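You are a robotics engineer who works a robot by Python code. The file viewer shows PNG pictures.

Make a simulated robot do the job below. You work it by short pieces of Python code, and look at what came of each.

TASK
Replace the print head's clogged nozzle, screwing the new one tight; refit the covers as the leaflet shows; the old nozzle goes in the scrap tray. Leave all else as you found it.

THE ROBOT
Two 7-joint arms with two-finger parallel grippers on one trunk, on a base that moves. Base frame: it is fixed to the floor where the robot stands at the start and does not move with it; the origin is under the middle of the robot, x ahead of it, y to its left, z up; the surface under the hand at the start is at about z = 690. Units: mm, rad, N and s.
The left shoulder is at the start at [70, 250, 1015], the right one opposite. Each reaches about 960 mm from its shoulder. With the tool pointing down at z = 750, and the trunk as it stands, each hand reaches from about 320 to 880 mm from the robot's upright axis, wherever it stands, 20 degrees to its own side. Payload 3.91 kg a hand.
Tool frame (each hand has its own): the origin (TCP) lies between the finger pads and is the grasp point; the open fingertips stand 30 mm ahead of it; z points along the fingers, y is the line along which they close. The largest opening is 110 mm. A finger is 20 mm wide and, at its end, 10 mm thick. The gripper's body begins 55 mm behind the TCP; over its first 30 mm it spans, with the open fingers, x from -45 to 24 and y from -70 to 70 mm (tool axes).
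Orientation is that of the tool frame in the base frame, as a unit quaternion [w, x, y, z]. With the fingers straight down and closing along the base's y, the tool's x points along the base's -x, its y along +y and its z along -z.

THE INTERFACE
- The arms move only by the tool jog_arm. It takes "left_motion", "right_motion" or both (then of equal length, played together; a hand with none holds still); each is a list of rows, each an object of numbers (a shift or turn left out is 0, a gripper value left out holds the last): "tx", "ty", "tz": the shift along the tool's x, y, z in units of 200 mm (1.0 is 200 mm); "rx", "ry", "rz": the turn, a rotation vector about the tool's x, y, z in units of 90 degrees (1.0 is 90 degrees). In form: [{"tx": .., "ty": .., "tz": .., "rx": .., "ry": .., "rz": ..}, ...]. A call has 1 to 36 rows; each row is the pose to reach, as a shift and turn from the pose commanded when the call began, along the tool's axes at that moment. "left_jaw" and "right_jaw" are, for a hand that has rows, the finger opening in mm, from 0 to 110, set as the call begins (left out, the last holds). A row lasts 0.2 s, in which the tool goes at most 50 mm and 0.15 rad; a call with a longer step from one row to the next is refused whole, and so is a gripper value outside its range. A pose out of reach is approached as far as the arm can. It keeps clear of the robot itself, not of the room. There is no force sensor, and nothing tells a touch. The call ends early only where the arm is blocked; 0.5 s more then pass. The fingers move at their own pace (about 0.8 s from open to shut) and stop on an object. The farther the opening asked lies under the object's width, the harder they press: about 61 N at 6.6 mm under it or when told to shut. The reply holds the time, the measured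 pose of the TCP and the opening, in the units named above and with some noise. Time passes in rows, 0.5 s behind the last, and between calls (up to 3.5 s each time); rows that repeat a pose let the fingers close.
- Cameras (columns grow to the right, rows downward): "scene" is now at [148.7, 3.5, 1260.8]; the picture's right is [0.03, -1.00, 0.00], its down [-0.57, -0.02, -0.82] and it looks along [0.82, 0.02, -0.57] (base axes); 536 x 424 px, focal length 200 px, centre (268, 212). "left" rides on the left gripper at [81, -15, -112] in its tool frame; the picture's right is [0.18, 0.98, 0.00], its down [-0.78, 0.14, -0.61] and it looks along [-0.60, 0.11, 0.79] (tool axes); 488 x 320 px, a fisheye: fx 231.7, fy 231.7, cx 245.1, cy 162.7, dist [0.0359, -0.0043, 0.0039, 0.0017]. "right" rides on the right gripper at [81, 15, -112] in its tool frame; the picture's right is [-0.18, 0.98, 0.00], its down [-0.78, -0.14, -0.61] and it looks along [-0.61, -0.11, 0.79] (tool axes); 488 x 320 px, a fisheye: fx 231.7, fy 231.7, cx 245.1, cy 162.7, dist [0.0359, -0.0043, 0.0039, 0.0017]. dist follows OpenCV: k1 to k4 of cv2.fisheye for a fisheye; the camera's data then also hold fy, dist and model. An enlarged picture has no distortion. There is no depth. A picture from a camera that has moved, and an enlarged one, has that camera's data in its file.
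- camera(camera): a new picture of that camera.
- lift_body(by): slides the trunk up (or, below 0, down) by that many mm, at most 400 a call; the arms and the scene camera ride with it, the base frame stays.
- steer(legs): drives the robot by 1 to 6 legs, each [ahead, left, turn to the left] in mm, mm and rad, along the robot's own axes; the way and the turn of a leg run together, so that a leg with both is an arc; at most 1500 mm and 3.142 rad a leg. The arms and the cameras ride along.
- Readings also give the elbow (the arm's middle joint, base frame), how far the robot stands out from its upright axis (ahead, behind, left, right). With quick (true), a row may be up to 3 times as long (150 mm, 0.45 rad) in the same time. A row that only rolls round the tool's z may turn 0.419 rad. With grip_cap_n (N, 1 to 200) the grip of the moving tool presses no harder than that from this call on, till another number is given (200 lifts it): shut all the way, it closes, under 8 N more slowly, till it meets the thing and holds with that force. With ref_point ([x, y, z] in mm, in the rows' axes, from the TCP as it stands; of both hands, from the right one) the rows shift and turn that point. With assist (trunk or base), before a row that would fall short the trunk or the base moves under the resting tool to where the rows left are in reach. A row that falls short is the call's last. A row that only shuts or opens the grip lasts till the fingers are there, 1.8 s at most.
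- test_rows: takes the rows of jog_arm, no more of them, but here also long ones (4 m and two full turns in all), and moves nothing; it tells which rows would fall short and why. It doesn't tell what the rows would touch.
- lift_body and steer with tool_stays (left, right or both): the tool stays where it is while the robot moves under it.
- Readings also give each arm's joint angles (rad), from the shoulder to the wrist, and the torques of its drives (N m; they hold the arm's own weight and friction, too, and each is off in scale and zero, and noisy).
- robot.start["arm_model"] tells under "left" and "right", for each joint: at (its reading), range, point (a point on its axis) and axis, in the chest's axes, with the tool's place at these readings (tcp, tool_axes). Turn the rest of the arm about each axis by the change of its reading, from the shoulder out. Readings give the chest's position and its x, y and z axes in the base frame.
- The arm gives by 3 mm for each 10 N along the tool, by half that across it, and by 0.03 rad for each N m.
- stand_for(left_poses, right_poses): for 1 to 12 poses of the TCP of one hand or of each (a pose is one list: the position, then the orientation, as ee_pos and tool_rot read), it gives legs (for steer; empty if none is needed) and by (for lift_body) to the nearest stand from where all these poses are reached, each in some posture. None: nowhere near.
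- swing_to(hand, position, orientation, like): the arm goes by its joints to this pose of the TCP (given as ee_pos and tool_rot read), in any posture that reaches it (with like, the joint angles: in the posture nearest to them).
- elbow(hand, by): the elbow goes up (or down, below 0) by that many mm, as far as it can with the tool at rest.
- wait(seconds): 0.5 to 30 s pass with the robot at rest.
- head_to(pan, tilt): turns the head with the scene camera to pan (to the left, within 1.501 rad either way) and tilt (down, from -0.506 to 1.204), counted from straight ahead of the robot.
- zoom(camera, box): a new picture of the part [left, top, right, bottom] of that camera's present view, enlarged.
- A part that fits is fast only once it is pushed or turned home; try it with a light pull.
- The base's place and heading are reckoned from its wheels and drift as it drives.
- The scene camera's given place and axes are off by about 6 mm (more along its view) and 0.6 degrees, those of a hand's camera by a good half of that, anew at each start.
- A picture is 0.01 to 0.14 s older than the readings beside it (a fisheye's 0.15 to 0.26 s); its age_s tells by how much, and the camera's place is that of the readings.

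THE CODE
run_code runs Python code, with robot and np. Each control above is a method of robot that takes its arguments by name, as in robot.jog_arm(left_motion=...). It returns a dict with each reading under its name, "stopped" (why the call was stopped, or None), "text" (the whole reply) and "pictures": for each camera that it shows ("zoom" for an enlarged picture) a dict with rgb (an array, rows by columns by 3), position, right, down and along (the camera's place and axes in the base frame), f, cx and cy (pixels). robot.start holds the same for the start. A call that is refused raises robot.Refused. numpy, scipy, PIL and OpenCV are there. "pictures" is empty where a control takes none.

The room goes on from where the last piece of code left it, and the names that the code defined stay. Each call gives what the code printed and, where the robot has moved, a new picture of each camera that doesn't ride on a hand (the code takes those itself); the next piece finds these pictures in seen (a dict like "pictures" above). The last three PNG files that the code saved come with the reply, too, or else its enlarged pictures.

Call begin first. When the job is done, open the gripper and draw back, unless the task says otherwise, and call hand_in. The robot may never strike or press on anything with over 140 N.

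Request:
begin()

```text
The code runs in /workdir/runs/start0.
t: 0.0
left_ee_pos: [593.4, 356.0, 982.8]
left_tool_rot: [0.0, 0.0, 1.0, 0.0]
left_width: 110.1
left_joint angles: [1.541, 0.93, -1.105, 1.646, 1.585, -2.012, 0.716]
left_joint torques: [25.52, 0.54, 9.95, 0.09, -0.2, -0.12, 0.14]
left_elbow: [322.5, 560.4, 1015.8]
right_ee_pos: [616.8, -165.3, 944.8]
right_tool_rot: [-0.001, 0.0, 1.0, -0.001]
right_width: 110.1
right_joint angles: [1.449, 0.543, -1.066, 1.613, 1.471, -2.012, 1.021]
right_joint torques: [13.7, 0.35, 5.72, 3.3, 0.02, -0.09, 0.32]
right_elbow: [419.9, -440.3, 981.7]
trunk travel left (down, up): [-450.0, 490.0]
robot x, y, heading: [-1.3, -4.4, -0.001]
stands out: [672.0, 290.0, 644.0, 526.0]
chest position: [5.4, 2.0, 1014.6]
chest axes: [[1.0, 0.0, -0.0043], [0.0, 1.0, -0.0007], [0.0043, 0.0007, 1.0]]
head pan, tilt: [0.028, 0.597]
at 0 s; pictures: scene
```

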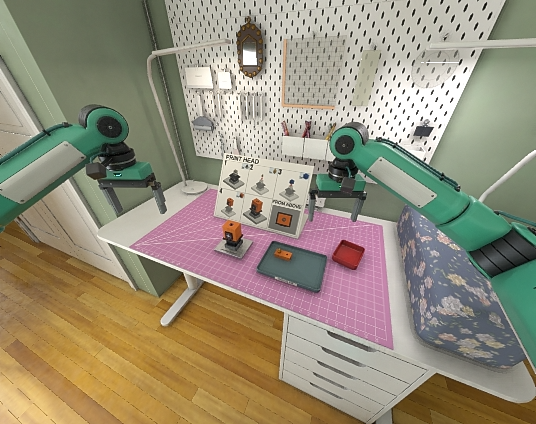

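```python
import json
from PIL import Image
print({k:(v if k not in('pictures',) else None) for k,v in robot.start.items()})
r=robot.zoom(camera='scene',box=[205,145,325,245])
Image.fromarray(r['pictures']['zoom']['rgb']).save('a.png')
r=robot.zoom(camera='scene',box=[205,210,275,270])
Image.fromarray(r['pictures']['zoom']['rgb']).save('b.png')
r=robot.zoom(camera='scene',box=[250,220,370,305])
Image.fromarray(r['pictures']['zoom']['rgb']).save('c.png')
print({k:v for k,v in r['pictures']['zoom'].items() if k!='rgb'}, r['pictures']['zoom']['rgb'].shape)
```

```text
{'stopped': None, 'text': 't: 0.0\nleft_ee_pos: [593.4, 356.0, 982.8]\nleft_tool_rot: [0.0, 0.0, 1.0, 0.0]\nleft_width: 110.1\nleft_joint angles: [1.541, 0.93, -1.105, 1.646, 1.585, -2.012, 0.716]\nleft_joint torques: [25.52, 0.54, 9.95, 0.09, -0.2, -0.12, 0.14]\nleft_elbow: [322.5, 560.4, 1015.8]\nright_ee_pos: [616.8, -165.3, 944.8]\nright_tool_rot: [-0.001, 0.0, 1.0, -0.001]\nright_width: 110.1\nright_joint angles: [1.449, 0.543, -1.066, 1.613, 1.471, -2.012, 1.021]\nright_joint torques: [13.7, 0.35, 5.72, 3.3, 0.02, -0.09, 0.32]\nright_elbow: [419.9, -440.3, 981.7]\ntrunk travel left (down, up): [-450.0, 490.0]\nrobot x, y, heading: [-1.3, -4.4, -0.001]\nstands out: [672.0, 290.0, 644.0, 526.0]\nchest position: [5.4, 2.0, 1014.6]\nchest axes: [[1.0, 0.0, -0.0043], [0.0, 1.0, -0.0007], [0.0043, 0.0007, 1.0]]\nhead pan, tilt: [0.028, 0.597]', 't': 0.0, 'left_ee_pos': [593.4, 356.0, 982.8], 'left_tool_rot': [0.0, 0.0, 1.0, 0.0], 'left_width': 110.1, 'left_joint angles': [1.541, 0.93, -1.105, 1.646, 1.585, -2.012, 0.716], 'left_joint torques': [25.52, 0.54, 9.95, 0.09, -0.2, -0.12, 0.14], 'left_elbow': [322.5, 560.4, 1015.8], 'right_ee_pos': [616.8, -165.3, 944.8], 'right_tool_rot': [-0.001, 0.0, 1.0, -0.001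], 'right_width': 110.1, 'right_joint angles': [1.449, 0.543, -1.066, 1.613, 1.471, -2.012, 1.021], 'right_joint torques': [13.7, 0.35, 5.72, 3.3, 0.02, -0.09, 0.32], 'right_elbow': [419.9, -440.3, 981.7], 'trunk travel left (down, up)': [-450.0, 490.0], 'robot x, y, heading': [-1.3, -4.4, -0.001], 'stands out': [672.0, 290.0, 644.0, 526.0], 'chest position': [5.4, 2.0, 1014.6], 'chest axes': [[1.0, 0.0, -0.0043], [0.0, 1.0, -0.0007], [0.0043, 0.0007, 1.0]], 'head pan, tilt': [0.028, 0.597], 'pictures': None, 'arm_model': {'left': {'at': [1.542, 0.92956, -1.10462, 1.64637, 1.58476, -2.01167, 0.71541], 'range': [[-1.15192, 2.96706], [-0.40143, 2.56563], [-2.56563, 2.56563], [0.03491, 2.51327], [-2.86234, 2.86234], [-2.00713, 2.00713], [-3.00197, 3.00197]], 'point': [[65.7, 173.7, 0.7], [65.7, 249.3, 0.8], [137.4, 345.5, -0.9], [319.4, 559.2, 3.7], [412.9, 504.1, 55.2], [583.8, 354.7, 163.7], [584.2, 354.8, 108.7]], 'axis': [[0.0, -1.0, -0.0007], [0.0246, -0.0007, 0.9997], [-0.598, -0.8014, 0.0142], [0.3382, -0.2683, -0.902], [-0.6794, 0.5936, -0.4313], [-0.6559, -0.7548, -0.0058], [-0.0077, -0.001, 1.0]], 'slides': [False, False, False, False, False, False, False], 'tcp': [585.3, 354.9, -26.3], 'tool_axes': [[-1.0, 0.0, -0.0077], [0.0, 1.0, 0.001], [0.0077, 0.001, -1.0]]}, 'right': {'at': [1.44862, 0.5428, -1.06622, 1.61356, 1.47131, -2.01254, 1.02032], 'range': [[-1.15192, 2.96706], [-0.40143, 2.56563], [-2.56563, 2.56563], [0.03491, 2.51327], [-2.86234, 2.86234], [-2.00713, 2.00713], [-3.00197, 3.00197]], 'point': [[65.7, -175.1, 0.5], [65.7, -250.7, 0.4], [167.7, -312.6, -11.7], [415.9, -442.3, -31.5], [488.9, -360.7, 17.9], [606.9, -166.8, 126.4], [607.4, -166.8, 71.4]], 'axis': [[0.0, -1.0, -0.0007], [-0.1177, 0.0007, -0.993], [0.8503, -0.5165, -0.1011], [-0.1449, -0.4145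, 0.8985], [0.4692, 0.7707, 0.4312], [0.8524, -0.5228, 0.0069], [0.008, -0.0001, -1.0]], 'slides': [False, False, False, False, False, False, False], 'tcp': [608.4, -166.8, -63.6], 'tool_axes': [[-1.0, -0.0004, -0.008], [-0.0004, 1.0, -0.0001], [0.008, -0.0001, -1.0]]}}}
{'position': array([ 148.7,    3.5, 1260.8]), 'right': array([ 2.810e-02, -9.996e-01,  5.000e-04]), 'down': array([-0.566 , -0.0164, -0.8242]), 'along': array([ 0.8239,  0.0229, -0.5662]), 'f': 894.5, 'cx': 80.4, 'cy': -13.6, 'age_s': 0.049} (424, 536, 3)
at 0 s; pictures: a.png, b.png, c.png
```

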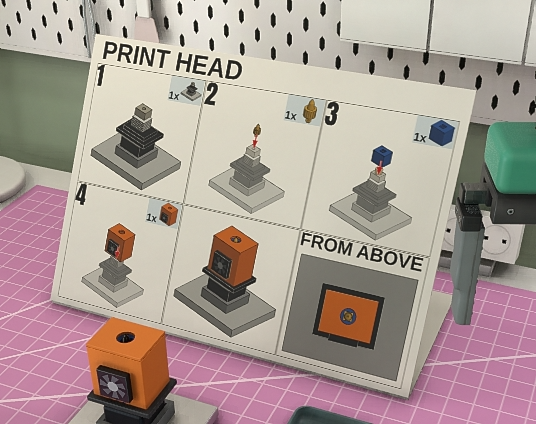

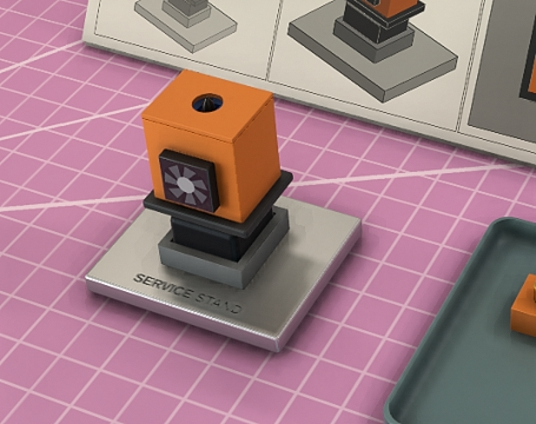

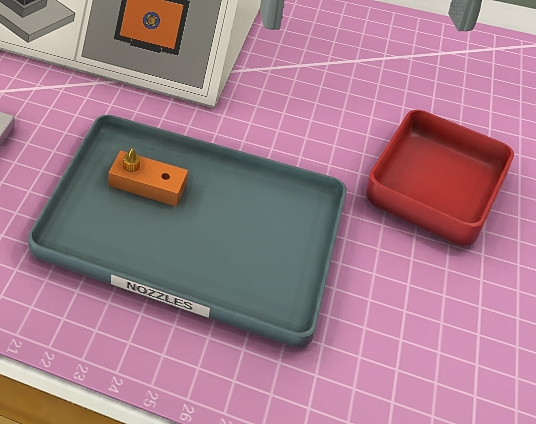

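```python
def zm(cam,box,name):
    r=robot.zoom(camera=cam,box=box)
    p=r['pictures']['zoom']
    Image.fromarray(p['rgb']).save(name)
    return p
zm('scene',[218,155,280,200],'a.png')
zm('scene',[255,162,315,205],'b.png')
zm('scene',[240,190,310,238],'c.png');
```

```text
at 0 s; pictures: a.png, b.png, c.png
```

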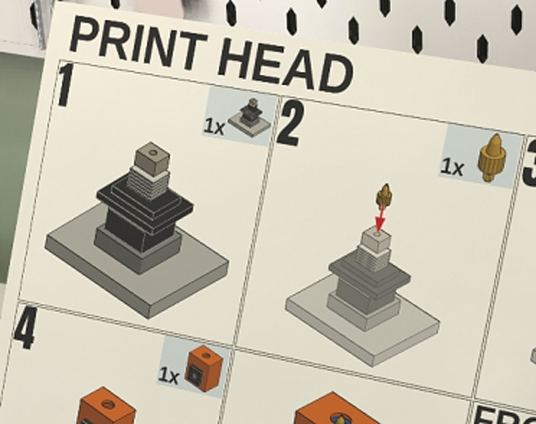

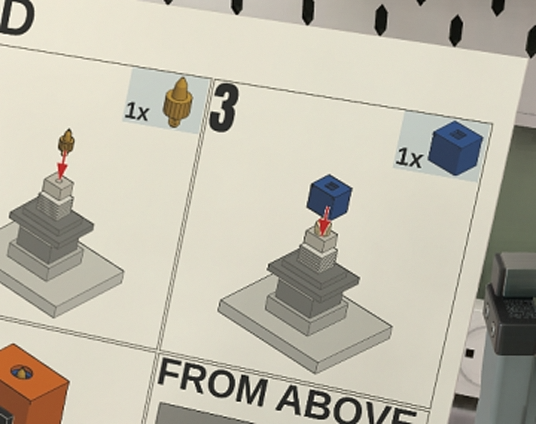

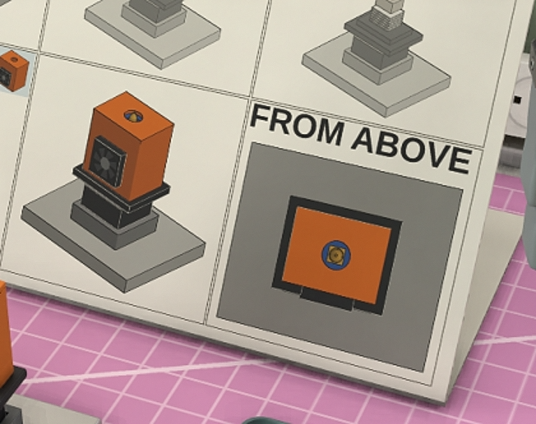

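```python
import cv2
from scipy.spatial.transform import Rotation as Rot
np.set_printoptions(precision=3,suppress=True)
def ray(p,u,v):
    if p.get('model') and 'fish' in str(p.get('model')) or p.get('dist') is not None:
        K=np.array([[p['f'],0,p['cx']],[0,p.get('fy',p['f']),p['cy']],[0,0,1.]])
        x,y=cv2.fisheye.undistortPoints(np.array([[[u,v]]],float),K,np.array(p['dist'],float))[0,0]
    else:
        x,y=(u-p['cx'])/p['f'],(v-p['cy'])/p['f']
    d=np.array(p['along'])+x*np.array(p['right'])+y*np.array(p['down'])
    return np.array(p['position'],float),d/np.linalg.norm(d)
def onz(p,u,v,z):
    o,d=ray(p,u,v); return o+d*(z-o[2])/d[2]
def proj(p,X):
    X=np.atleast_2d(X)-np.array(p['position'])
    c=np.stack([X@p['right'],X@p['down'],X@p['along']],1)
    if p.get('dist') is not None:
        K=np.array([[p['f'],0,p['cx']],[0,p.get('fy',p['f']),p['cy']],[0,0,1.]])
        return cv2.fisheye.distortPoints((c[:,:2]/c[:,2:])[None],K,np.array(p['dist'],float))[0]
    return c[:,:2]/c[:,2:]*p['f']+[p['cx'],p['cy']]
def tri(obs):
    A=np.zeros((3,3));b=np.zeros(3)
    for p,u,v in obs:
        o,d=ray(p,u,v);M=np.eye(3)-np.outer(d,d);A+=M;b+=M@o
    X=np.linalg.solve(A,b)
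    res=[np.linalg.norm(np.cross(X-ray(p,u,v)[0],ray(p,u,v)[1])) for p,u,v in obs]
    return X,np.array(res)
def cam(c,name=None):
    p=robot.camera(camera=c)['pictures'][c]
    if name: Image.fromarray(p['rgb']).save(name)
    return p
S0=cam('scene')
pl=cam('left','a.png');pr=cam('right','b.png')
print({k:v for k,v in pl.items() if k!='rgb'})
pb=zm('scene',[205,210,275,270],'x.png')
for uv in [(86,279),(279,338),(361,221)]: print(onz(pb,*uv,700))
pc=zm('scene',[250,220,370,305],'x.png')
for uv in [(30,240),(305,337),(348,178),(105,114)]: print('tray',onz(pc,*uv,705))
for uv in [(367,178),(478,228),(515,148),(412,108)]: print('red',onz(pc,*uv,715))
print(onz(pc,131,163,720),onz(pc,166,176,715))
print(onz(pb,207,103,800),onz(pb,207,103,780))
```

```text
{'position': array([ 512.6,  340.2, 1095.7]), 'right': array([-0.18 ,  0.984,  0.001]), 'down': array([0.776, 0.141, 0.615]), 'along': array([ 0.605,  0.111, -0.789]), 'f': 231.7, 'cx': 245.1, 'cy': 162.7, 'fy': 231.7, 'dist': array([ 0.036, -0.004,  0.004,  0.002]), 'model': 'fisheye', 'age_s': 0.204}
[701.564 227.759 700.   ]
[661.766 115.793 700.   ]
[752.238  80.749 700.   ]
tray [608.579  55.316 705.   ]
tray [ 529.463 -143.1    705.   ]
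tray [ 680.907 -205.81   705.   ]
tray [753.414  -2.133 705.   ]
red [ 671.778 -217.653  715.   ]
red [ 621.776 -291.237  715.   ]
red [ 710.108 -352.087  715.   ]
red [ 758.345 -278.143  715.   ]
[678.261 -23.865 720.   ] [669.28  -52.663 715.   ]
[732.619 156.143 800.   ] [757.963 162.769 780.   ]
at 0 s; pictures: a.png, b.png, x.png
```

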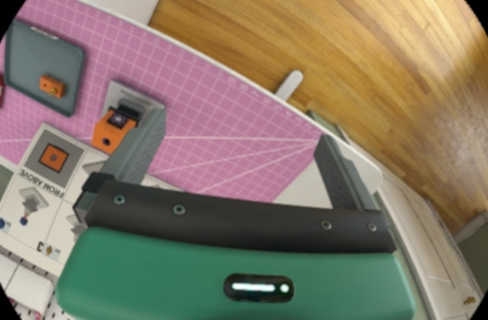

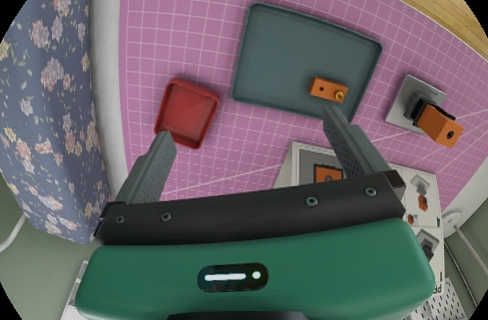

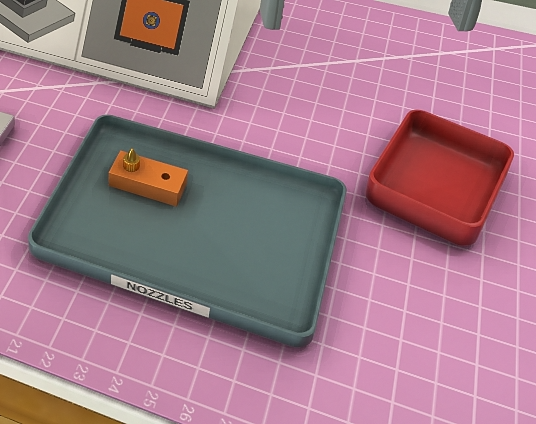

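```python
z1=zm('right',[378,65,478,165],'a.png')
z2=zm('left',[75,65,175,165],'b.png')
z3=zm('right',[295,60,365,120],'c.png')
print({k:v for k,v in z1.items() if k!='rgb'},z1['rgb'].shape)
```

```text
{'position': array([ 534.8, -150.9, 1058.6]), 'right': array([ 0.179,  0.984, -0.002]), 'down': array([ 0.776, -0.14 ,  0.616]), 'along': array([ 0.606, -0.111, -0.788]), 'f': 509.7, 'cx': -325.1, 'cy': 410.5, 'age_s': 0.22} (488, 488, 3)
at 0 s; pictures: a.png, b.png, c.png
```

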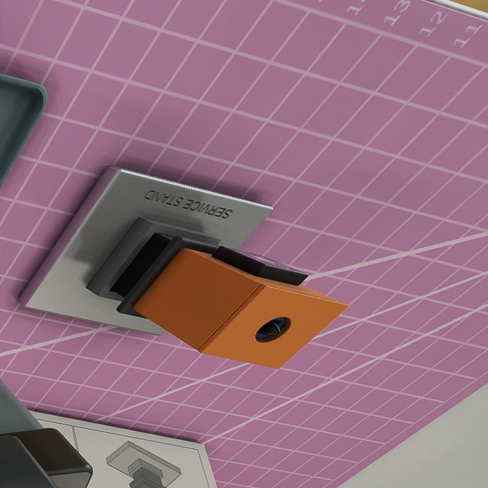

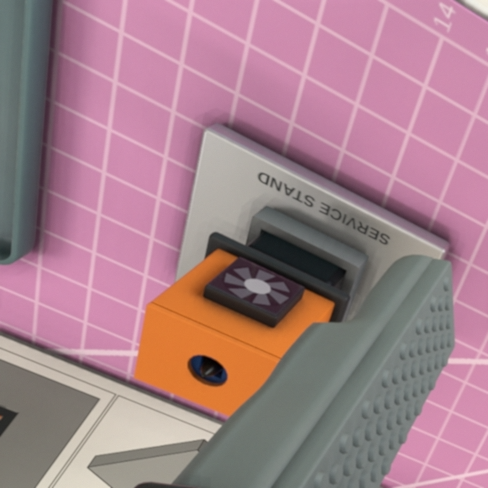

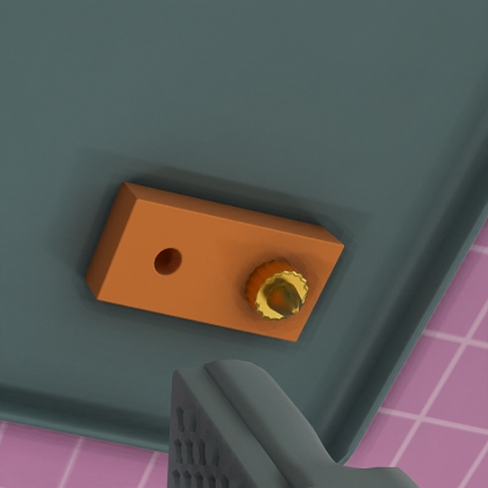

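```python
T={'FR':[(pb,233,139),(z1,265,286),(z2,147,307)],
'FL':[(pb,141,114),(z1,349,305)],
'BR':[(pb,273,95),(z1,200,352),(z2,136,380)],
'BL':[(pb,181,70),(z1,278,368)],
'hole':[(pb,207,103),(z1,273,329),(z2,208,369)],
'pFR':[(pb,279,338),(z1,121,169),(z2,207,128)],
'pFL':[(pb,86,279),(z1,273,207),(z2,447,243)],
'pBR':[(pb,361,221),(z1,20,304)],
'holderhole':[(pc,166,176),(z3,168,261)],
'noz':[(pc,131,149),(z3,286,303)],
}
for k,o in T.items(): print(k,*tri(o))
```

```text
FR [700.79  134.063 806.766] [4.191 0.956 3.483]
FL [724.494 189.759 800.423] [1.725 1.725]
BR [739.572 119.292 805.946] [4.761 1.016 3.972]
BL [765.916 176.971 798.092] [1.417 1.417]
hole [729.045 151.803 806.833] [4.239 1.709 2.917]
pFR [661.768 114.274 705.523] [3.838 1.855 2.509]
pFL [704.197 225.186 702.65 ] [4.475 3.852 2.383]
pBR [759.463  81.667 693.267] [0.017 0.017]
holderhole [676.145 -52.556 708.836] [1.064 1.064]
noz [687.679 -24.428 725.871] [0.857 0.857]
at 0 s; pictures: none, as the robot has not moved
```

```python
pa=zm('scene',[205,145,325,245],'x.png')
for n,uv in dict(BL=(52,302),BR=(408,396)).items(): print(n,onz(pa,*uv,692))
for z in (850,870,890,910):
    print(z,onz(pa,97,36,z),onz(pa,474,92,z))
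for uv in [(100,235),(190,273),(285,310),(400,355)]: print('edge',onz(S0,*uv,690))
for uv in [(163,325),(280,380),(370,422)]: print('floor',onz(S0,*uv,0))
z4=zm('right',[145,65,235,155],'a.png')
zm('scene',[325,235,370,275],'b.png')
zm('right',[270,130,450,310],'c.png');
```

```text
BL [932.553 287.837 692.   ]
BR [ 783.909 -105.351  692.   ]
850 [1389.619  311.397  850.   ] [1185.764 -213.957  850.   ]
870 [1329.204  296.407  870.   ] [1135.274 -203.37   870.   ]
890 [1268.79   281.417  890.   ] [1084.784 -192.783  890.   ]
910 [1208.375  266.427  910.   ] [1034.294 -182.196  910.   ]
edge [783.445 745.354 690.   ]
edge [596.029 287.829 690.   ]
edge [472.17  -37.695 690.   ]
edge [ 365.458 -316.718  690.   ]
floor [747.489 660.71    0.   ]
floor [500.487 -47.376   0.   ]
floor [ 364.526 -440.254    0.   ]
at 0 s; pictures: a.png, b.png, c.png
```

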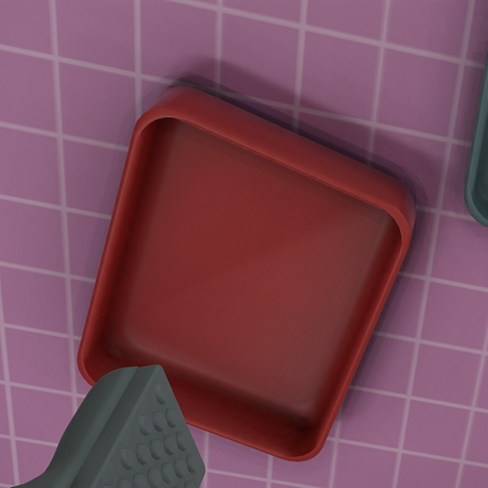

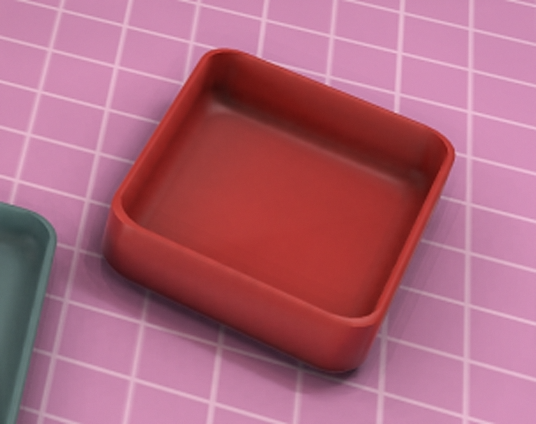

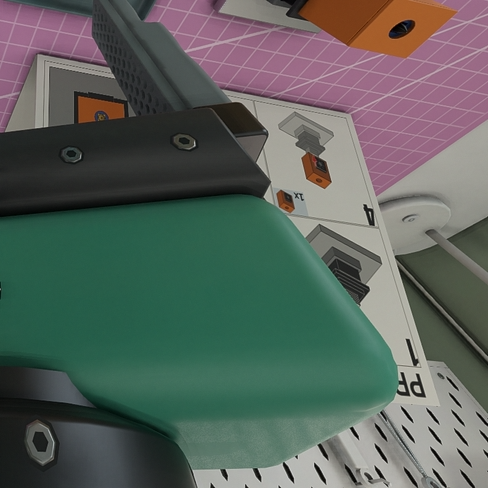

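```python
r=robot.head_to(pan=0.9,tilt=0.9)
S1=cam('scene','a.png')
r=robot.head_to(pan=0.0,tilt=1.2)
S2=cam('scene','b.png')
r=robot.head_to(pan=0.0,tilt=0.7)
print(r['text'])
```

```text
t: 4.5
left_ee_pos: [593.5, 355.6, 982.6]
left_tool_rot: [0.0, 0.0, 1.0, -0.001]
left_width: 110.1
left_joint angles: [1.541, 0.929, -1.105, 1.646, 1.585, -2.012, 0.716]
left_joint torques: [25.17, -0.21, 10.17, -0.04, -0.12, -0.03, 0.11]
left_elbow: [322.5, 560.4, 1015.8]
right_ee_pos: [616.9, -165.7, 945.0]
right_tool_rot: [-0.002, 0.0, 1.0, -0.001]
right_width: 110.1
right_joint angles: [1.449, 0.543, -1.066, 1.613, 1.471, -2.014, 1.019]
right_joint torques: [13.99, 0.28, 5.72, 2.67, 0.01, -0.06, 0.3]
right_elbow: [419.9, -440.3, 981.7]
trunk travel left (down, up): [-450.0, 490.0]
robot x, y, heading: [-1.3, -4.4, -0.001]
stands out: [672.0, 290.0, 643.0, 526.0]
chest position: [5.4, 2.0, 1014.6]
chest axes: [[1.0, 0.0, -0.0043], [0.0, 1.0, -0.0007], [0.0043, 0.0007, 1.0]]
head pan, tilt: [0.0, 0.702]
at 5 s; pictures: scene, a.png, b.png
```

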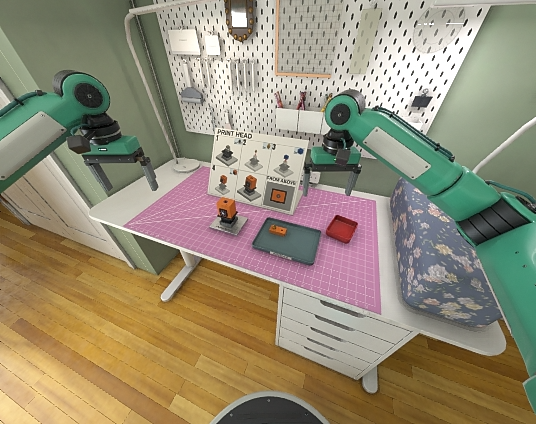

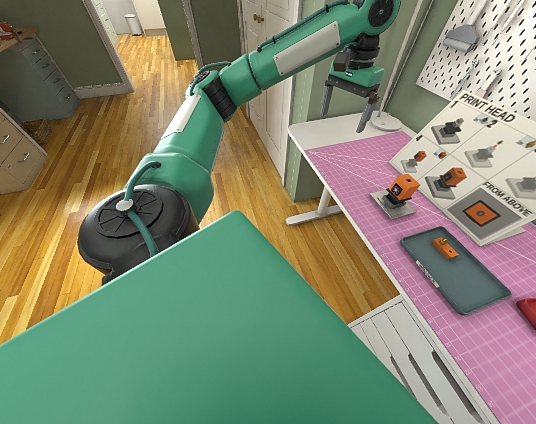

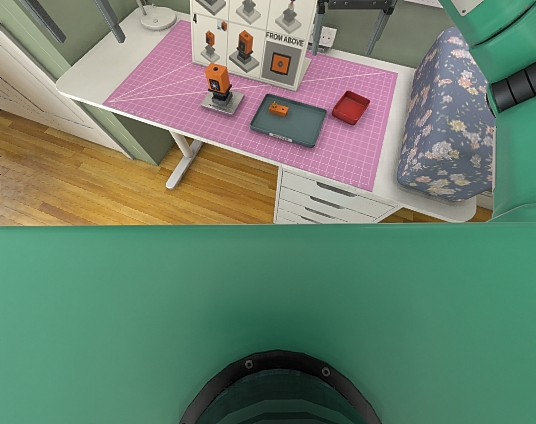

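```python
r=robot.steer(legs=[[106,280,0],[0,0,-0.362],[50,0,0]])
print(r['text'])
```

```text
t: 8.8
left_ee_pos: [830.7, 379.0, 983.2]
left_tool_rot: [-0.001, 0.182, 0.983, 0.0]
left_width: 110.1
left_joint angles: [1.541, 0.93, -1.105, 1.646, 1.587, -2.012, 0.716]
left_joint torques: [25.58, 0.07, 10.08, -0.1, -0.21, 0.0, 0.07]
left_elbow: [650.7, 665.5, 1017.7]
right_ee_pos: [666.0, -114.7, 945.7]
right_tool_rot: [-0.001, 0.181, 0.984, -0.001]
right_width: 110.1
right_joint angles: [1.449, 0.543, -1.066, 1.614, 1.471, -2.014, 1.021]
right_joint torques: [14.06, 0.57, 5.5, 2.55, -0.04, 0.05, 0.3]
right_elbow: [385.0, -302.7, 981.2]
trunk travel left (down, up): [-450.0, 490.0]
robot x, y, heading: [151.3, 260.8, -0.366]
stands out: [672.0, 290.0, 644.0, 526.0]
chest position: [153.6, 258.6, 1014.8]
chest axes: [[0.9343, -0.3564, -0.0039], [0.3564, 0.9343, -0.0007], [0.0039, -0.0008, 1.0]]
head pan, tilt: [0.0, 0.702]
at 9 s; pictures: scene
```

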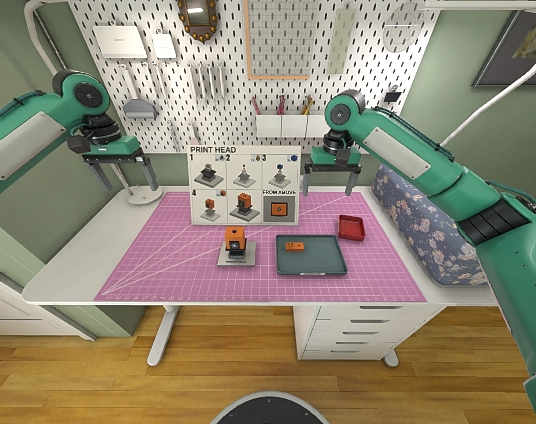

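```python
YAW=-0.365
RD=Rot.from_euler('z',YAW).as_matrix()   # desk->base
R0=np.diag([-1.,1,-1])
last=r
def q2R(q): return Rot.from_quat([q[1],q[2],q[3],q[0]]).as_matrix()
def R2q(R):
    q=Rot.from_matrix(R).as_quat(); return [q[3],q[0],q[1],q[2]]
def pose(h,r=None):
    r=r or last
    return RD.T@np.array(r[h+'_ee_pos']), RD.T@q2R(r[h+'_tool_rot'])
def ori(yaw=0,tilt=0,roll=0):
    # degrees; tilt>0 : fingers lean toward +w (forward) before yaw
    return Rot.from_euler('z',yaw,degrees=True).as_matrix()@Rot.from_euler('y',-tilt,degrees=True).as_matrix()@Rot.from_euler('x',roll,degrees=True).as_matrix()@R0
def eul(R):
    e=Rot.from_matrix(R@R0.T).as_euler('ZYX',degrees=True); return np.array([e[0],-e[1],e[2]])
def row(t,rv): return dict(tx=t[0]/200,ty=t[1]/200,tz=t[2]/200,rx=rv[0]/(np.pi/2),ry=rv[1]/(np.pi/2),rz=rv[2]/(np.pi/2))
def mkrows(t,rv,step=30,rstep=0.12,hold=0):
    n=int(max(1,np.ceil(np.linalg.norm(t)/step),np.ceil(np.linalg.norm(rv)/rstep)))
    assert n+hold<=36,n
    return [row(t*i/n,rv*i/n) for i in range(1,n+1)]+[row(t,rv)]*hold
def jog(h,rows,jaw=None,**kw):
    global last
    a={h+'_motion':rows}
    if jaw is not None: a[h+'_jaw']=jaw
    last=robot.jog_arm(**a,**kw)
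    if last['stopped']: print('STOPPED',last['stopped'])
    return last
def relrows(h,p,R):
    p0,Rc=pose(h)
    R=Rc if R is None else R
    return Rc.T@(np.array(p,float)-p0),Rot.from_matrix(Rc.T@R).as_rotvec()
def mv(h,p,R=None,jaw=None,step=30,rstep=0.12,hold=0,fix=0,**kw):
    R=pose(h)[1] if R is None else R
    t,rv=relrows(h,p,R)
    jog(h,mkrows(t,rv,step,rstep,hold),jaw,**kw)
    for i in range(fix):
        if last['stopped']: break
        t,rv=relrows(h,p,R)
        if np.linalg.norm(t)<0.25 and np.linalg.norm(rv)<0.003: break
        jog(h,mkrows(t,rv,step,rstep,1))
    return last
def sh(h,d,jaw=None,step=30,hold=0,**kw):
    Rc=pose(h)[1]
    return jog(h,mkrows(Rc.T@np.array(d,float),np.zeros(3),step,0.1,hold),jaw,**kw)
def grip(h,w,n=1,**kw): return jog(h,[row([0,0,0],[0,0,0])]*n,w,**kw)
def test(h,p,R):
    t,rv=relrows(h,p,R)
    n=12
    return robot.test_rows(**{h+'_motion':[row(t*i/n,rv*i/n) for i in range(1,n+1)]})['text']
def st(hs=('left','right')):
    if isinstance(hs,str): hs=[hs]
    for h in hs:
        p,R=pose(h); print(h,p.round(2),eul(R).round(2),'w',last[h+'_width'],'q',last[h+'_joint angles'],'tq',last[h+'_joint torques'])
CAL={'left':np.zeros(6),'right':np.zeros(6),'scene':np.zeros(6)}
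def toD(p,c):
    p=dict(p); p['cam']=c
    for k in('position','right','down','along'): p[k]=RD.T@np.array(p[k],float)
    p['raw']=(p['position'].copy(),np.stack([p['right'],p['down'],p['along']],1))
    return recal(p)
def recal(p,x=None):
    x=CAL[p['cam']] if x is None else x
    o,M=p['raw']; U,_,Vt=np.linalg.svd(M); M=U@Vt
    p=dict(p); p['position']=o+M@x[:3]
    M=M@Rot.from_rotvec(x[3:]).as_matrix()
    p['right'],p['down'],p['along']=M[:,0],M[:,1],M[:,2]
    return p
def cam(c,name=None):
    p=toD(robot.camera(camera=c)['pictures'][c],c)
    if name: Image.fromarray(p['rgb']).save(name)
    return p
def zm(c,box,name=None):
    p=toD(robot.zoom(camera=c,box=[int(round(b)) for b in box])['pictures']['zoom'],c)
    if name: Image.fromarray(p['rgb']).save(name)
    return p
def ortho(p,w0,w1,u0,u1,z,res=1.):
    W,U=np.meshgrid(np.arange(w1,w0,-res),np.arange(u1,u0,-res),indexing='ij')
    X=np.stack([W.ravel(),U.ravel(),np.full(W.size,z)],1)
    uv=proj(p,X).astype(np.float32)
    uv[(X-p['position'])@p['along']<1]=-10
    return cv2.remap(p['rgb'],uv[:,0].reshape(W.shape),uv[:,1].reshape(W.shape),cv2.INTER_CUBIC)
st()
pr=cam('right','a.png');pl=cam('left')
Image.fromarray(ortho(pr,420,900,-100,700,691,0.8)).save('b.png')
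Image.fromarray(ortho(pl,420,900,200,1000,691,0.8)).save('c.png')
```

```text
left [640.69 650.55 983.2 ] [-0.07 -0.11 -0.02] w 110.1 q [1.541, 0.93, -1.105, 1.646, 1.587, -2.012, 0.716] tq [25.58, 0.07, 10.08, -0.1, -0.21, 0.0, 0.07]
right [663.07 130.58 945.7 ] [ 0.07 -0.09 -0.13] w 110.1 q [1.449, 0.543, -1.066, 1.614, 1.471, -2.014, 1.021] tq [14.06, 0.57, 5.5, 2.55, -0.04, 0.05, 0.3]
at 9 s; pictures: a.png, b.png, c.png
```

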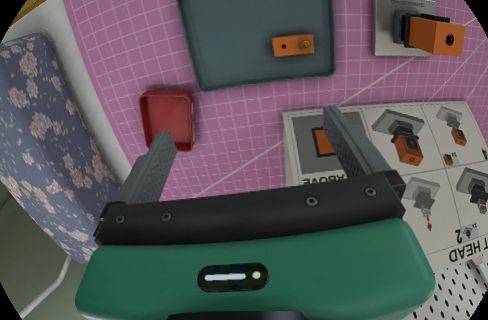

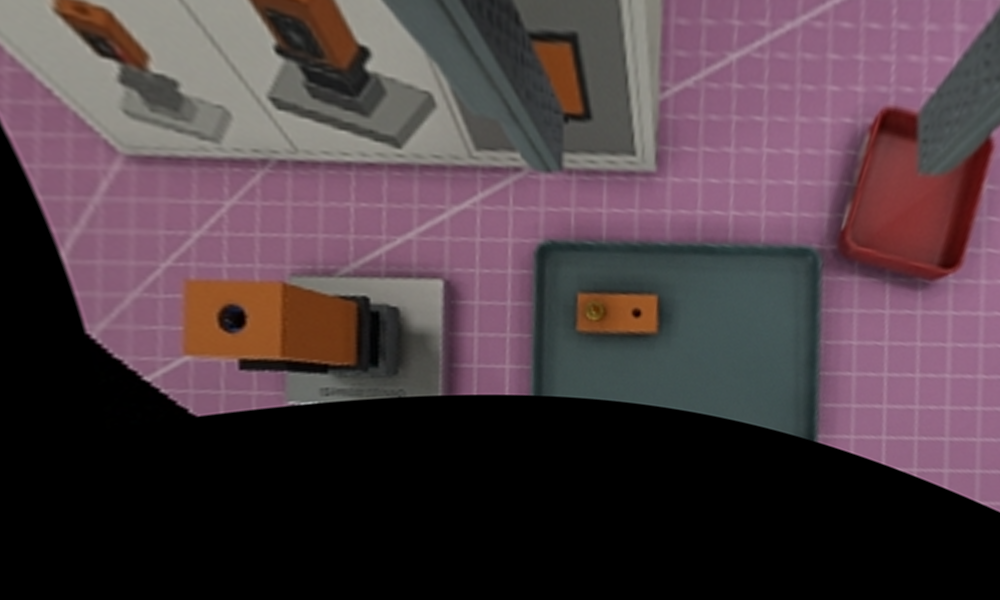

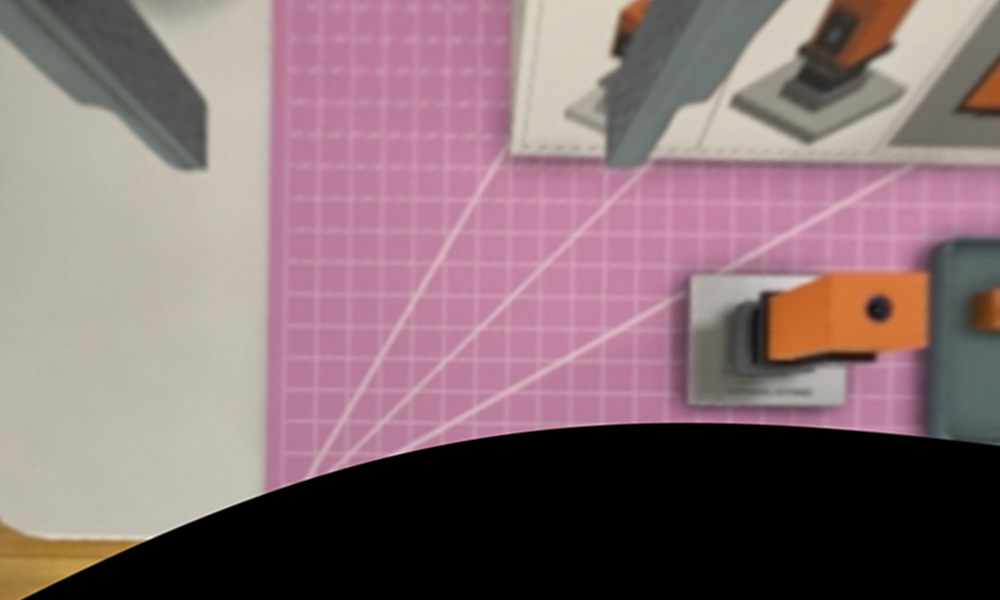

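```python
CP={'right':[pr],'left':[pl]}
PR=[([540,110,900],ori(0,0)),([530,90,850],ori(0,-15)),([580,80,850],ori(55,-10)),([600,100,800],ori(80,0)),([580,120,860],ori(-50,-10)),([520,100,800],ori(-20,5))]
PL=[([560,640,900],ori(0,0)),([540,660,850],ori(0,-15)),([600,680,850],ori(-55,-10)),([600,660,800],ori(-80,0)),([580,620,860],ori(50,-10)),([530,640,800],ori(20,5))]
for a,b in zip(PR,PL):
    mv('right',*a); mv('left',*b)
    last=robot.wait(seconds=0.5)
    st()
    CP['right'].append(cam('right'));CP['left'].append(cam('left'))
Image.fromarray(np.vstack([np.hstack([p['rgb'] for p in CP['right'][1:4]]),np.hstack([p['rgb'] for p in CP['right'][4:7]])])).save('a.png')
Image.fromarray(np.vstack([np.hstack([p['rgb'] for p in CP['left'][1:4]]),np.hstack([p['rgb'] for p in CP['left'][4:7]])])).save('b.png')
```

```text
left [559.68 640.68 900.8 ] [-0.07 -0.13  0.09] w 110.1 q [1.468, 1.134, -1.276, 1.99, 1.613, -1.772, 0.852] tq [20.87, 0.89, 10.91, -0.53, -0.12, -0.15, 0.06]
right [538.43 107.69 900.  ] [-0.07 -0.09 -0.13] w 110.1 q [1.539, 0.815, -1.36, 2.075, 1.641, -1.747, 1.264] tq [10.36, 0.37, 5.61, 1.64, 0.0, -0.08, 0.27]
left [537.43 657.45 849.9 ] [ -0.03 -14.81  -0.17] w 110.1 q [1.388, 1.127, -1.328, 1.901, 1.707, -1.848, 0.796] tq [21.79, 2.55, 11.07, 0.49, 0.02, -0.3, 0.13]
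right [530.02  89.91 849.9 ] [  0.26 -15.12   0.28] w 110.1 q [1.442, 0.824, -1.396, 1.967, 1.761, -1.778, 1.168] tq [10.65, 1.05, 6.04, 2.4, 0.22, -0.22, 0.3]
left [601.59 682.28 850.1 ] [-54.8  -10.06   0.03] w 110.1 q [1.426, 1.058, -1.363, 1.794, 1.477, -1.836, -0.237] tq [23.3, 2.89, 11.19, 0.39, -0.18, -0.29, 0.12]
right [582.28  81.19 851.8 ] [ 54.75 -10.01  -0.19] w 110.1 q [1.532, 0.763, -1.499, 1.89, 1.583, -1.794, 0.175] tq [12.15, 0.54, 6.07, 2.27, 0.0, -0.27, 0.31]
left [600.86 660.38 801.4 ] [-80.12  -0.09   0.07] w 110.1 q [1.314, 1.101, -1.346, 1.855, 1.452, -1.592, -0.66] tq [22.7, 3.47, 11.28, 1.38, -0.15, -0.16, 0.21]
right [598.59  99.84 799.5 ] [79.73 -0.27 -0.24] w 110.1 q [1.424, 0.782, -1.491, 1.895, 1.457, -1.581, -0.283] tq [11.67, 0.9, 6.15, 2.86, 0.0, -0.07, 0.32]
left [577.76 620.83 859.6 ] [ 49.88 -10.44  -0.03] w 110.1 q [1.356, 1.073, -1.265, 1.868, 1.686, -1.693, 1.667] tq [22.67, 3.36, 10.56, 0.5, 0.05, -0.02, 0.05]
right [581.19 120.17 861.1 ] [-49.36 -10.45   0.09] w 110.1 q [1.475, 0.789, -1.414, 1.89, 1.696, -1.602, 1.969] tq [11.68, 0.54, 6.17, 2.23, 0.11, 0.08, 0.28]
left [532.33 638.58 798.6 ] [20.22  4.93  0.03] w 110.1 q [1.246, 1.206, -1.332, 2.131, 1.354, -1.55, 1.262] tq [18.89, 5.48, 10.21, 1.22, -0.11, -0.11, 0.13]
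right [520.15  98.67 799.3 ] [-20.09   5.04  -0.07] w 110.1 q [1.412, 0.871, -1.529, 2.183, 1.353, -1.574, 1.665] tq [9.67, 1.03, 5.54, 3.27, -0.04, -0.07, 0.31]
at 36 s; pictures: scene, a.png, b.png
```

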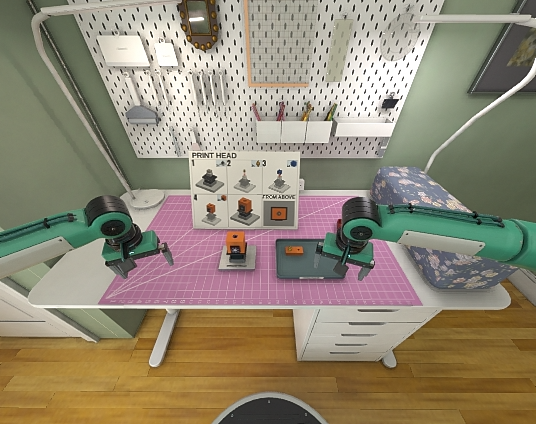

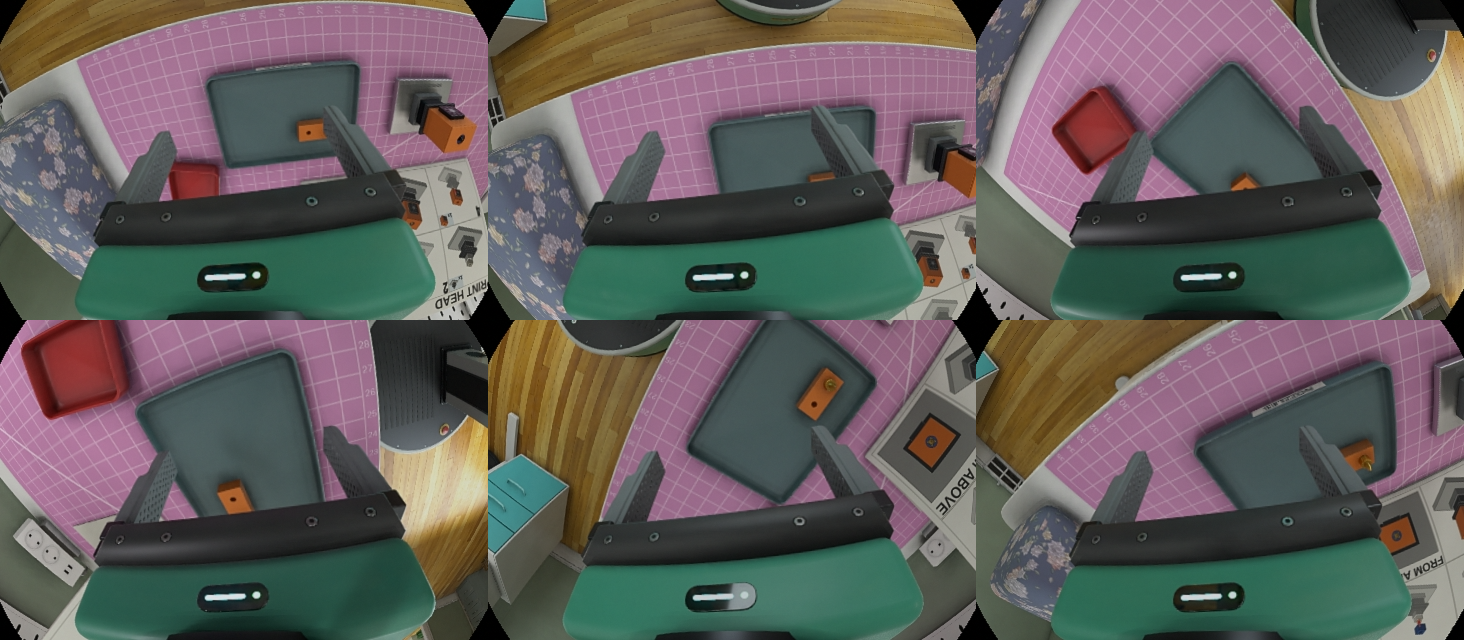

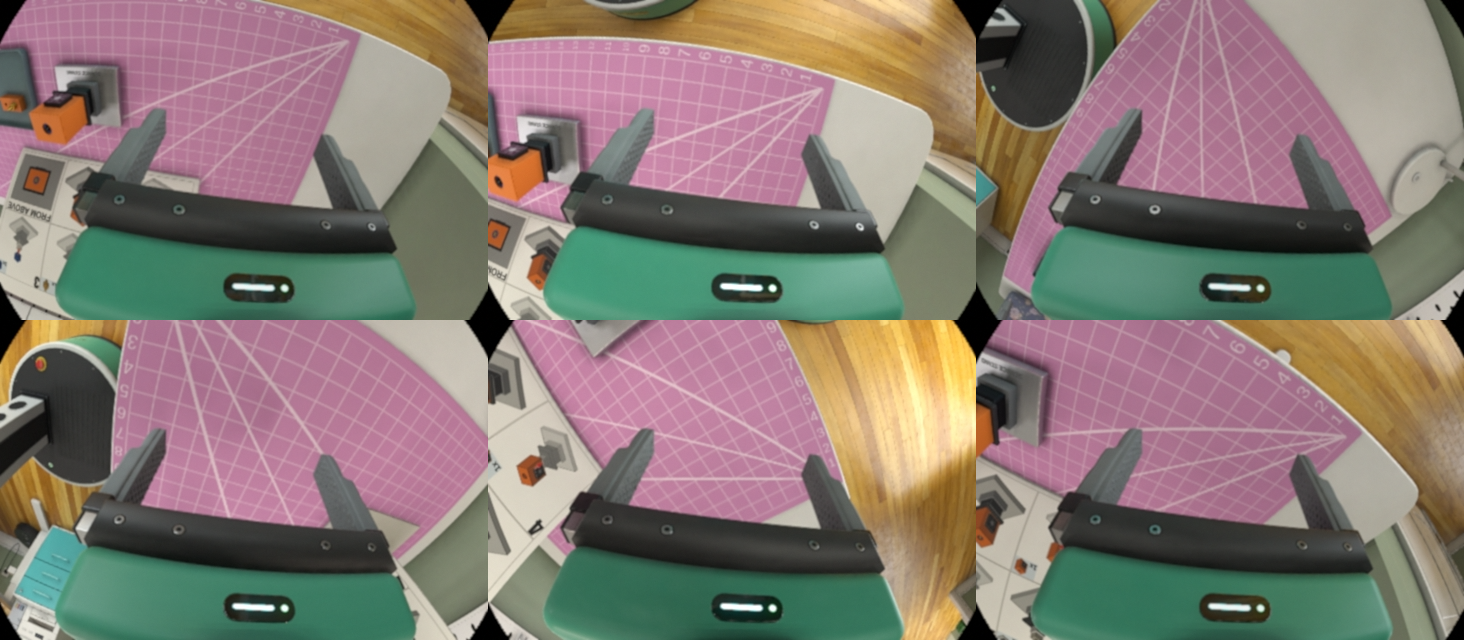

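```python
from scipy.optimize import least_squares
from scipy import ndimage as ndi
def crosses(p,z=691,res=0.5,w0=440,w1=900,u0=-150,u1=800):
    im=ortho(p,w0,w1,u0,u1,z,res).astype(np.float32)
    g=im[...,1]
    n=int(9/res); xs=np.arange(-n,n+1)*res
    l=np.exp(-xs**2/(2*1.0**2)); T=np.maximum(l[:,None],l[None,:]).astype(np.float32)
    c=cv2.matchTemplate(g,T,cv2.TM_CCOEFF_NORMED)
    pink=((im[...,0]>im[...,1]*1.1)&(im[...,2]>im[...,1]*1.05)&(im[...,0]>70)).astype(np.float32)
    pk=ndi.uniform_filter(pink,2*n+1)[n:-n,n:-n]
    m=(c==ndi.maximum_filter(c,21))&(c>0.78)&(pk>0.9)
    out=[]
    for i,j in zip(*np.nonzero(m)):
        if i<1 or j<1 or i>=c.shape[0]-1 or j>=c.shape[1]-1: continue
        di=0.5*(c[i-1,j]-c[i+1,j])/(c[i-1,j]-2*c[i,j]+c[i+1,j]); dj=0.5*(c[i,j-1]-c[i,j+1])/(c[i,j-1]-2*c[i,j]+c[i,j+1])
        out.append([w1-(i+n+di)*res,u1-(j+n+dj)*res,z])
    X=np.array(out).reshape(-1,3)
    return X,(proj(p,X) if len(X) else np.zeros((0,2)))
DET={h:[crosses(p) for p in CP[h]] for h in CP}
for h in DET:
    for X,uv in DET[h]:
        ph=lambda a:np.angle(np.exp(2j*np.pi*a/25.4).mean())*25.4/2/np.pi
        print(h,len(X),ph(X[:,0]).round(2),ph(X[:,1]).round(2),abs(np.exp(2j*np.pi*X[:,:2]/25.4).mean(0)).round(2))
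X=DET['left'][1][0]; print(np.sort(X[:,1]).round(1)[::4]);print(np.sort(X[:,0]).round(1)[::4])
```

```text
right 123 -6.96 -11.35 [0.36 0.77]
right 122 -1.79 -10.17 [0.42 0.84]
right 88 -4.31 -10.17 [0.54 0.77]
right 70 -7.24 -11.15 [0.89 0.77]
right 44 -6.96 -12.43 [0.91 0.84]
right 43 -4.45 -8.32 [0.8 0.7]
right 54 -3.71 -6.21 [0.58 0.82]
left 69 3.02 9.19 [0.94 0.97]
left 86 4.33 9.48 [0.89 0.97]
left 65 2.46 10.22 [0.93 0.97]
left 65 3.08 9.01 [0.94 0.97]
left 98 0.75 9.38 [0.96 0.96]
left 69 4.66 11.87 [0.97 0.97]
left 66 4.6 11.5 [0.96 0.93]
[237.8 287.7 314.  365.3 416.1 467.  491.5 517.1 518.8 543.  566.6 569.4
 593.  595.1 619.9 644.5 668.8 671.1 694.9 720.4 745.7 747.1]
[483.2 508.7 510.  511.2 512.5 534.2 535.5 536.7 537.9 560.3 563.1 565.5
 589.5 613.6 615.6 639.8 641.8 666.1 691.1 692.6 716.9 718.2]
at 36 s; pictures: none, as the robot has not moved
```

```python
allX=np.vstack([X for h in DET for X,uv in DET[h]])
best=None
for a in np.arange(-0.04,0.04,0.0005):
  for pt in np.arange(25.0,25.8,0.05):
    Y=(allX[:,:2]-[600,400])@Rot.from_euler('z',a).as_matrix()[:2,:2]
    e=np.exp(2j*np.pi*Y/pt).mean(0)
    s=abs(e).sum()
    if best is None or s>best[0]: best=(s,a,pt,np.angle(e)*pt/2/np.pi)
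print(best)
_,a0,pt0,ph0=best
def lat(g,I):
    Y=I*g[3]+g[:2]
    P=Y@Rot.from_euler('z',g[2]).as_matrix()[:2,:2].T
    return np.c_[P+[600,400],g[4]+P@g[5:7]]
OBS=[]
for h in DET:
    for p,(X,uv) in zip(CP[h],DET[h]):
        Y=(X[:,:2]-[600,400])@Rot.from_euler('z',a0).as_matrix()[:2,:2]
        OBS.append((h,p,np.round((Y-ph0)/pt0),uv))
def resid(x,split=False):
    g=x[:7];c={'right':x[7:13],'left':x[13:19]};out=[]
    for k,(h,p,I,uv) in enumerate(OBS):
        d=x[19+6*k:25+6*k]
        out.append((proj(recal(p,c[h]+d),lat(g,I))-uv).ravel()/0.3)
    if split: return out
    out.append((x[19:].reshape(-1,6)/np.array([.3,.3,.3,.0012,.0012,.0012])).ravel())
    out.append(x[7:19]/np.array([3,3,3,.01,.01,.01]*2))
    return np.concatenate(out)
x0=np.r_[ph0,a0,pt0,691,0,0,np.zeros(12+6*len(OBS))]
s=least_squares(resid,x0,loss='soft_l1',x_scale='jac')
x=s.x
print('g',x[:7].round(4));print('right',x[7:10],x[10:13]*1000);print('left',x[13:16],x[16:19]*1000)
print([round(float(np.median(abs(o))*.3),2) for o in resid(x,True)])
print(x[19:].reshape(-1,6)*[1,1,1,1000,1000,1000])
cov=np.linalg.inv(s.jac.T@s.jac);print(np.sqrt(np.diag(cov))[:19])
```

```text
(np.float64(1.7988320479568745), np.float64(-0.01699999999999998), np.float64(25.200000000000003), array([ 9.666, -6.011]))
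g [  8.678  -4.571  -0.013  25.203 693.091   0.002   0.002]
right [-0.837  2.151 -0.285] [ 2.351  6.423 -6.882]
left [ 0.627 -0.781  0.548] [-0.253  4.202  3.342]
[0.09, 0.09, 0.09, 0.1, 0.13, 0.12, 0.09, 0.07, 0.09, 0.09, 0.08, 0.09, 0.1, 0.1]
[[ 0.177  0.479  0.81   0.486  0.588  0.853]
 [ 0.216 -0.592 -0.549  1.962  0.253  1.031]
 [ 0.252  0.703 -0.301 -1.397  0.936  0.602]
 [ 0.299 -0.294  0.697  0.57   0.179  0.004]
 [-0.266 -0.467  0.05   0.109 -1.612 -0.149]
 [-0.427  0.093 -1.112 -0.203  0.076 -1.798]
 [-1.717  0.142  0.182 -1.573 -0.912 -1.579]
 [-0.201 -0.178  0.718  0.565 -0.581 -0.763]
 [ 0.308 -0.185 -0.054  2.336  1.053  0.42 ]
 [ 0.006  0.139  0.304 -0.664 -0.158  0.565]
 [-0.392 -0.643  0.022  1.119 -0.    -1.068]
 [ 0.344  0.283 -0.406 -1.399  0.722  0.131]
 [ 0.367  0.093 -0.326 -0.199  0.065 -0.244]
 [-0.592  0.18   0.008 -0.885 -0.938  0.839]]
[0.289 0.263 0.001 0.022 1.155 0.001 0.001 0.4   0.738 1.004 0.001 0.001
 0.001 0.406 0.728 0.973 0.001 0.001 0.001]
at 36 s; pictures: none, as the robot has not moved
```

```python
CAL['right']=x[7:13].copy();CAL['left']=x[13:19].copy();G=x[:7].copy()
def look(c,X,half,name=None):
    p=cam(c); u,v=proj(p,np.array(X,float))[0]
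    W,H=p['rgb'].shape[1],p['rgb'].shape[0]
    u=np.clip(u,half,W-half);v=np.clip(v,half,H-half)
    return zm(c,[u-half,v-half,u+half,v+half],name)
mv('right',[540,130,890],ori(0))
mv('right',[600,400,890],ori(0),fix=1)
mv('left',[600,650,860],ori(-70,0),fix=1)
st()
A1=look('right',[627,402,790],50,'a.png')
B1=look('left',[627,402,770],50,'b.png')
cam('right','c.png');
```

```text
left [600.15 650.47 860.3 ] [-69.9   -0.08   0.08] w 110.1 q [1.401, 1.087, -1.318, 1.871, 1.52, -1.689, -0.449] tq [22.26, 1.77, 10.98, 0.37, -0.22, -0.12, 0.14]
right [600.35 400.9  888.7 ] [ 0.05 -0.    0.  ] w 110.1 q [1.59, 0.066, -1.482, 1.475, 1.576, -1.66, 1.407] tq [14.13, -0.11, 6.52, 2.16, 0.06, -0.02, 0.33]
at 44 s; pictures: scene, a.png, b.png, c.png
```

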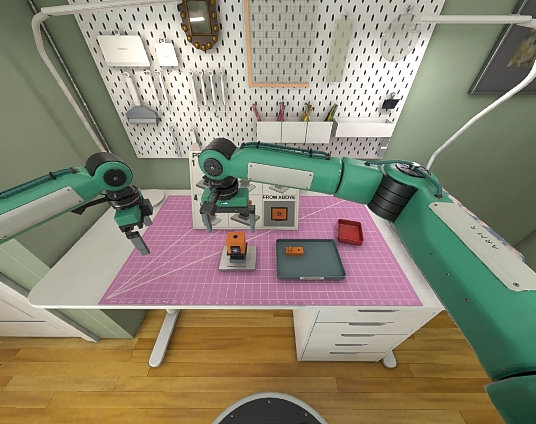

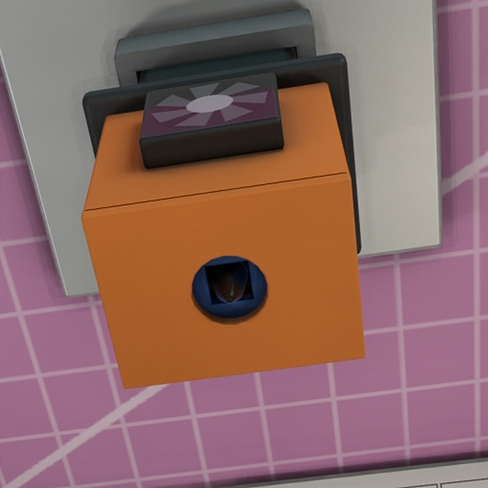

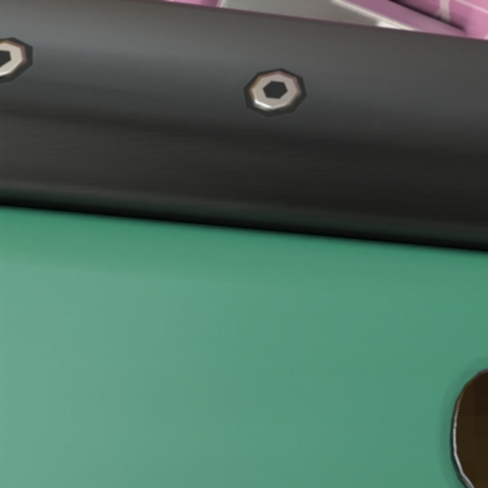

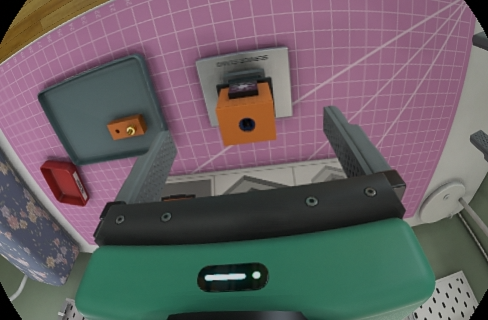

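```python
print(test('left',[627,590,830],ori(-90,55)))
mv('left',[627,590,830],ori(-90,55),fix=1)
st()
B1=look('left',[627,402,765],55,'b.png')
cam('left','c.png');
```

```text
every row is in reach
left [624.71 589.85 829.5 ] [-89.83  55.52   0.05] w 110.1 q [1.026, 1.121, -1.094, 1.656, 2.25, -1.175, -1.286] tq [21.23, 8.57, 11.67, 2.49, 0.52, 0.14, 0.15]
right [600.22 400.96 888.7 ] [ 0.05 -0.    0.  ] w 110.1 q [1.592, 0.066, -1.48, 1.475, 1.578, -1.662, 1.407] tq [14.13, -0.17, 6.63, 2.1, -0.02, -0.03, 0.25]
at 47 s; pictures: scene, b.png, c.png
```

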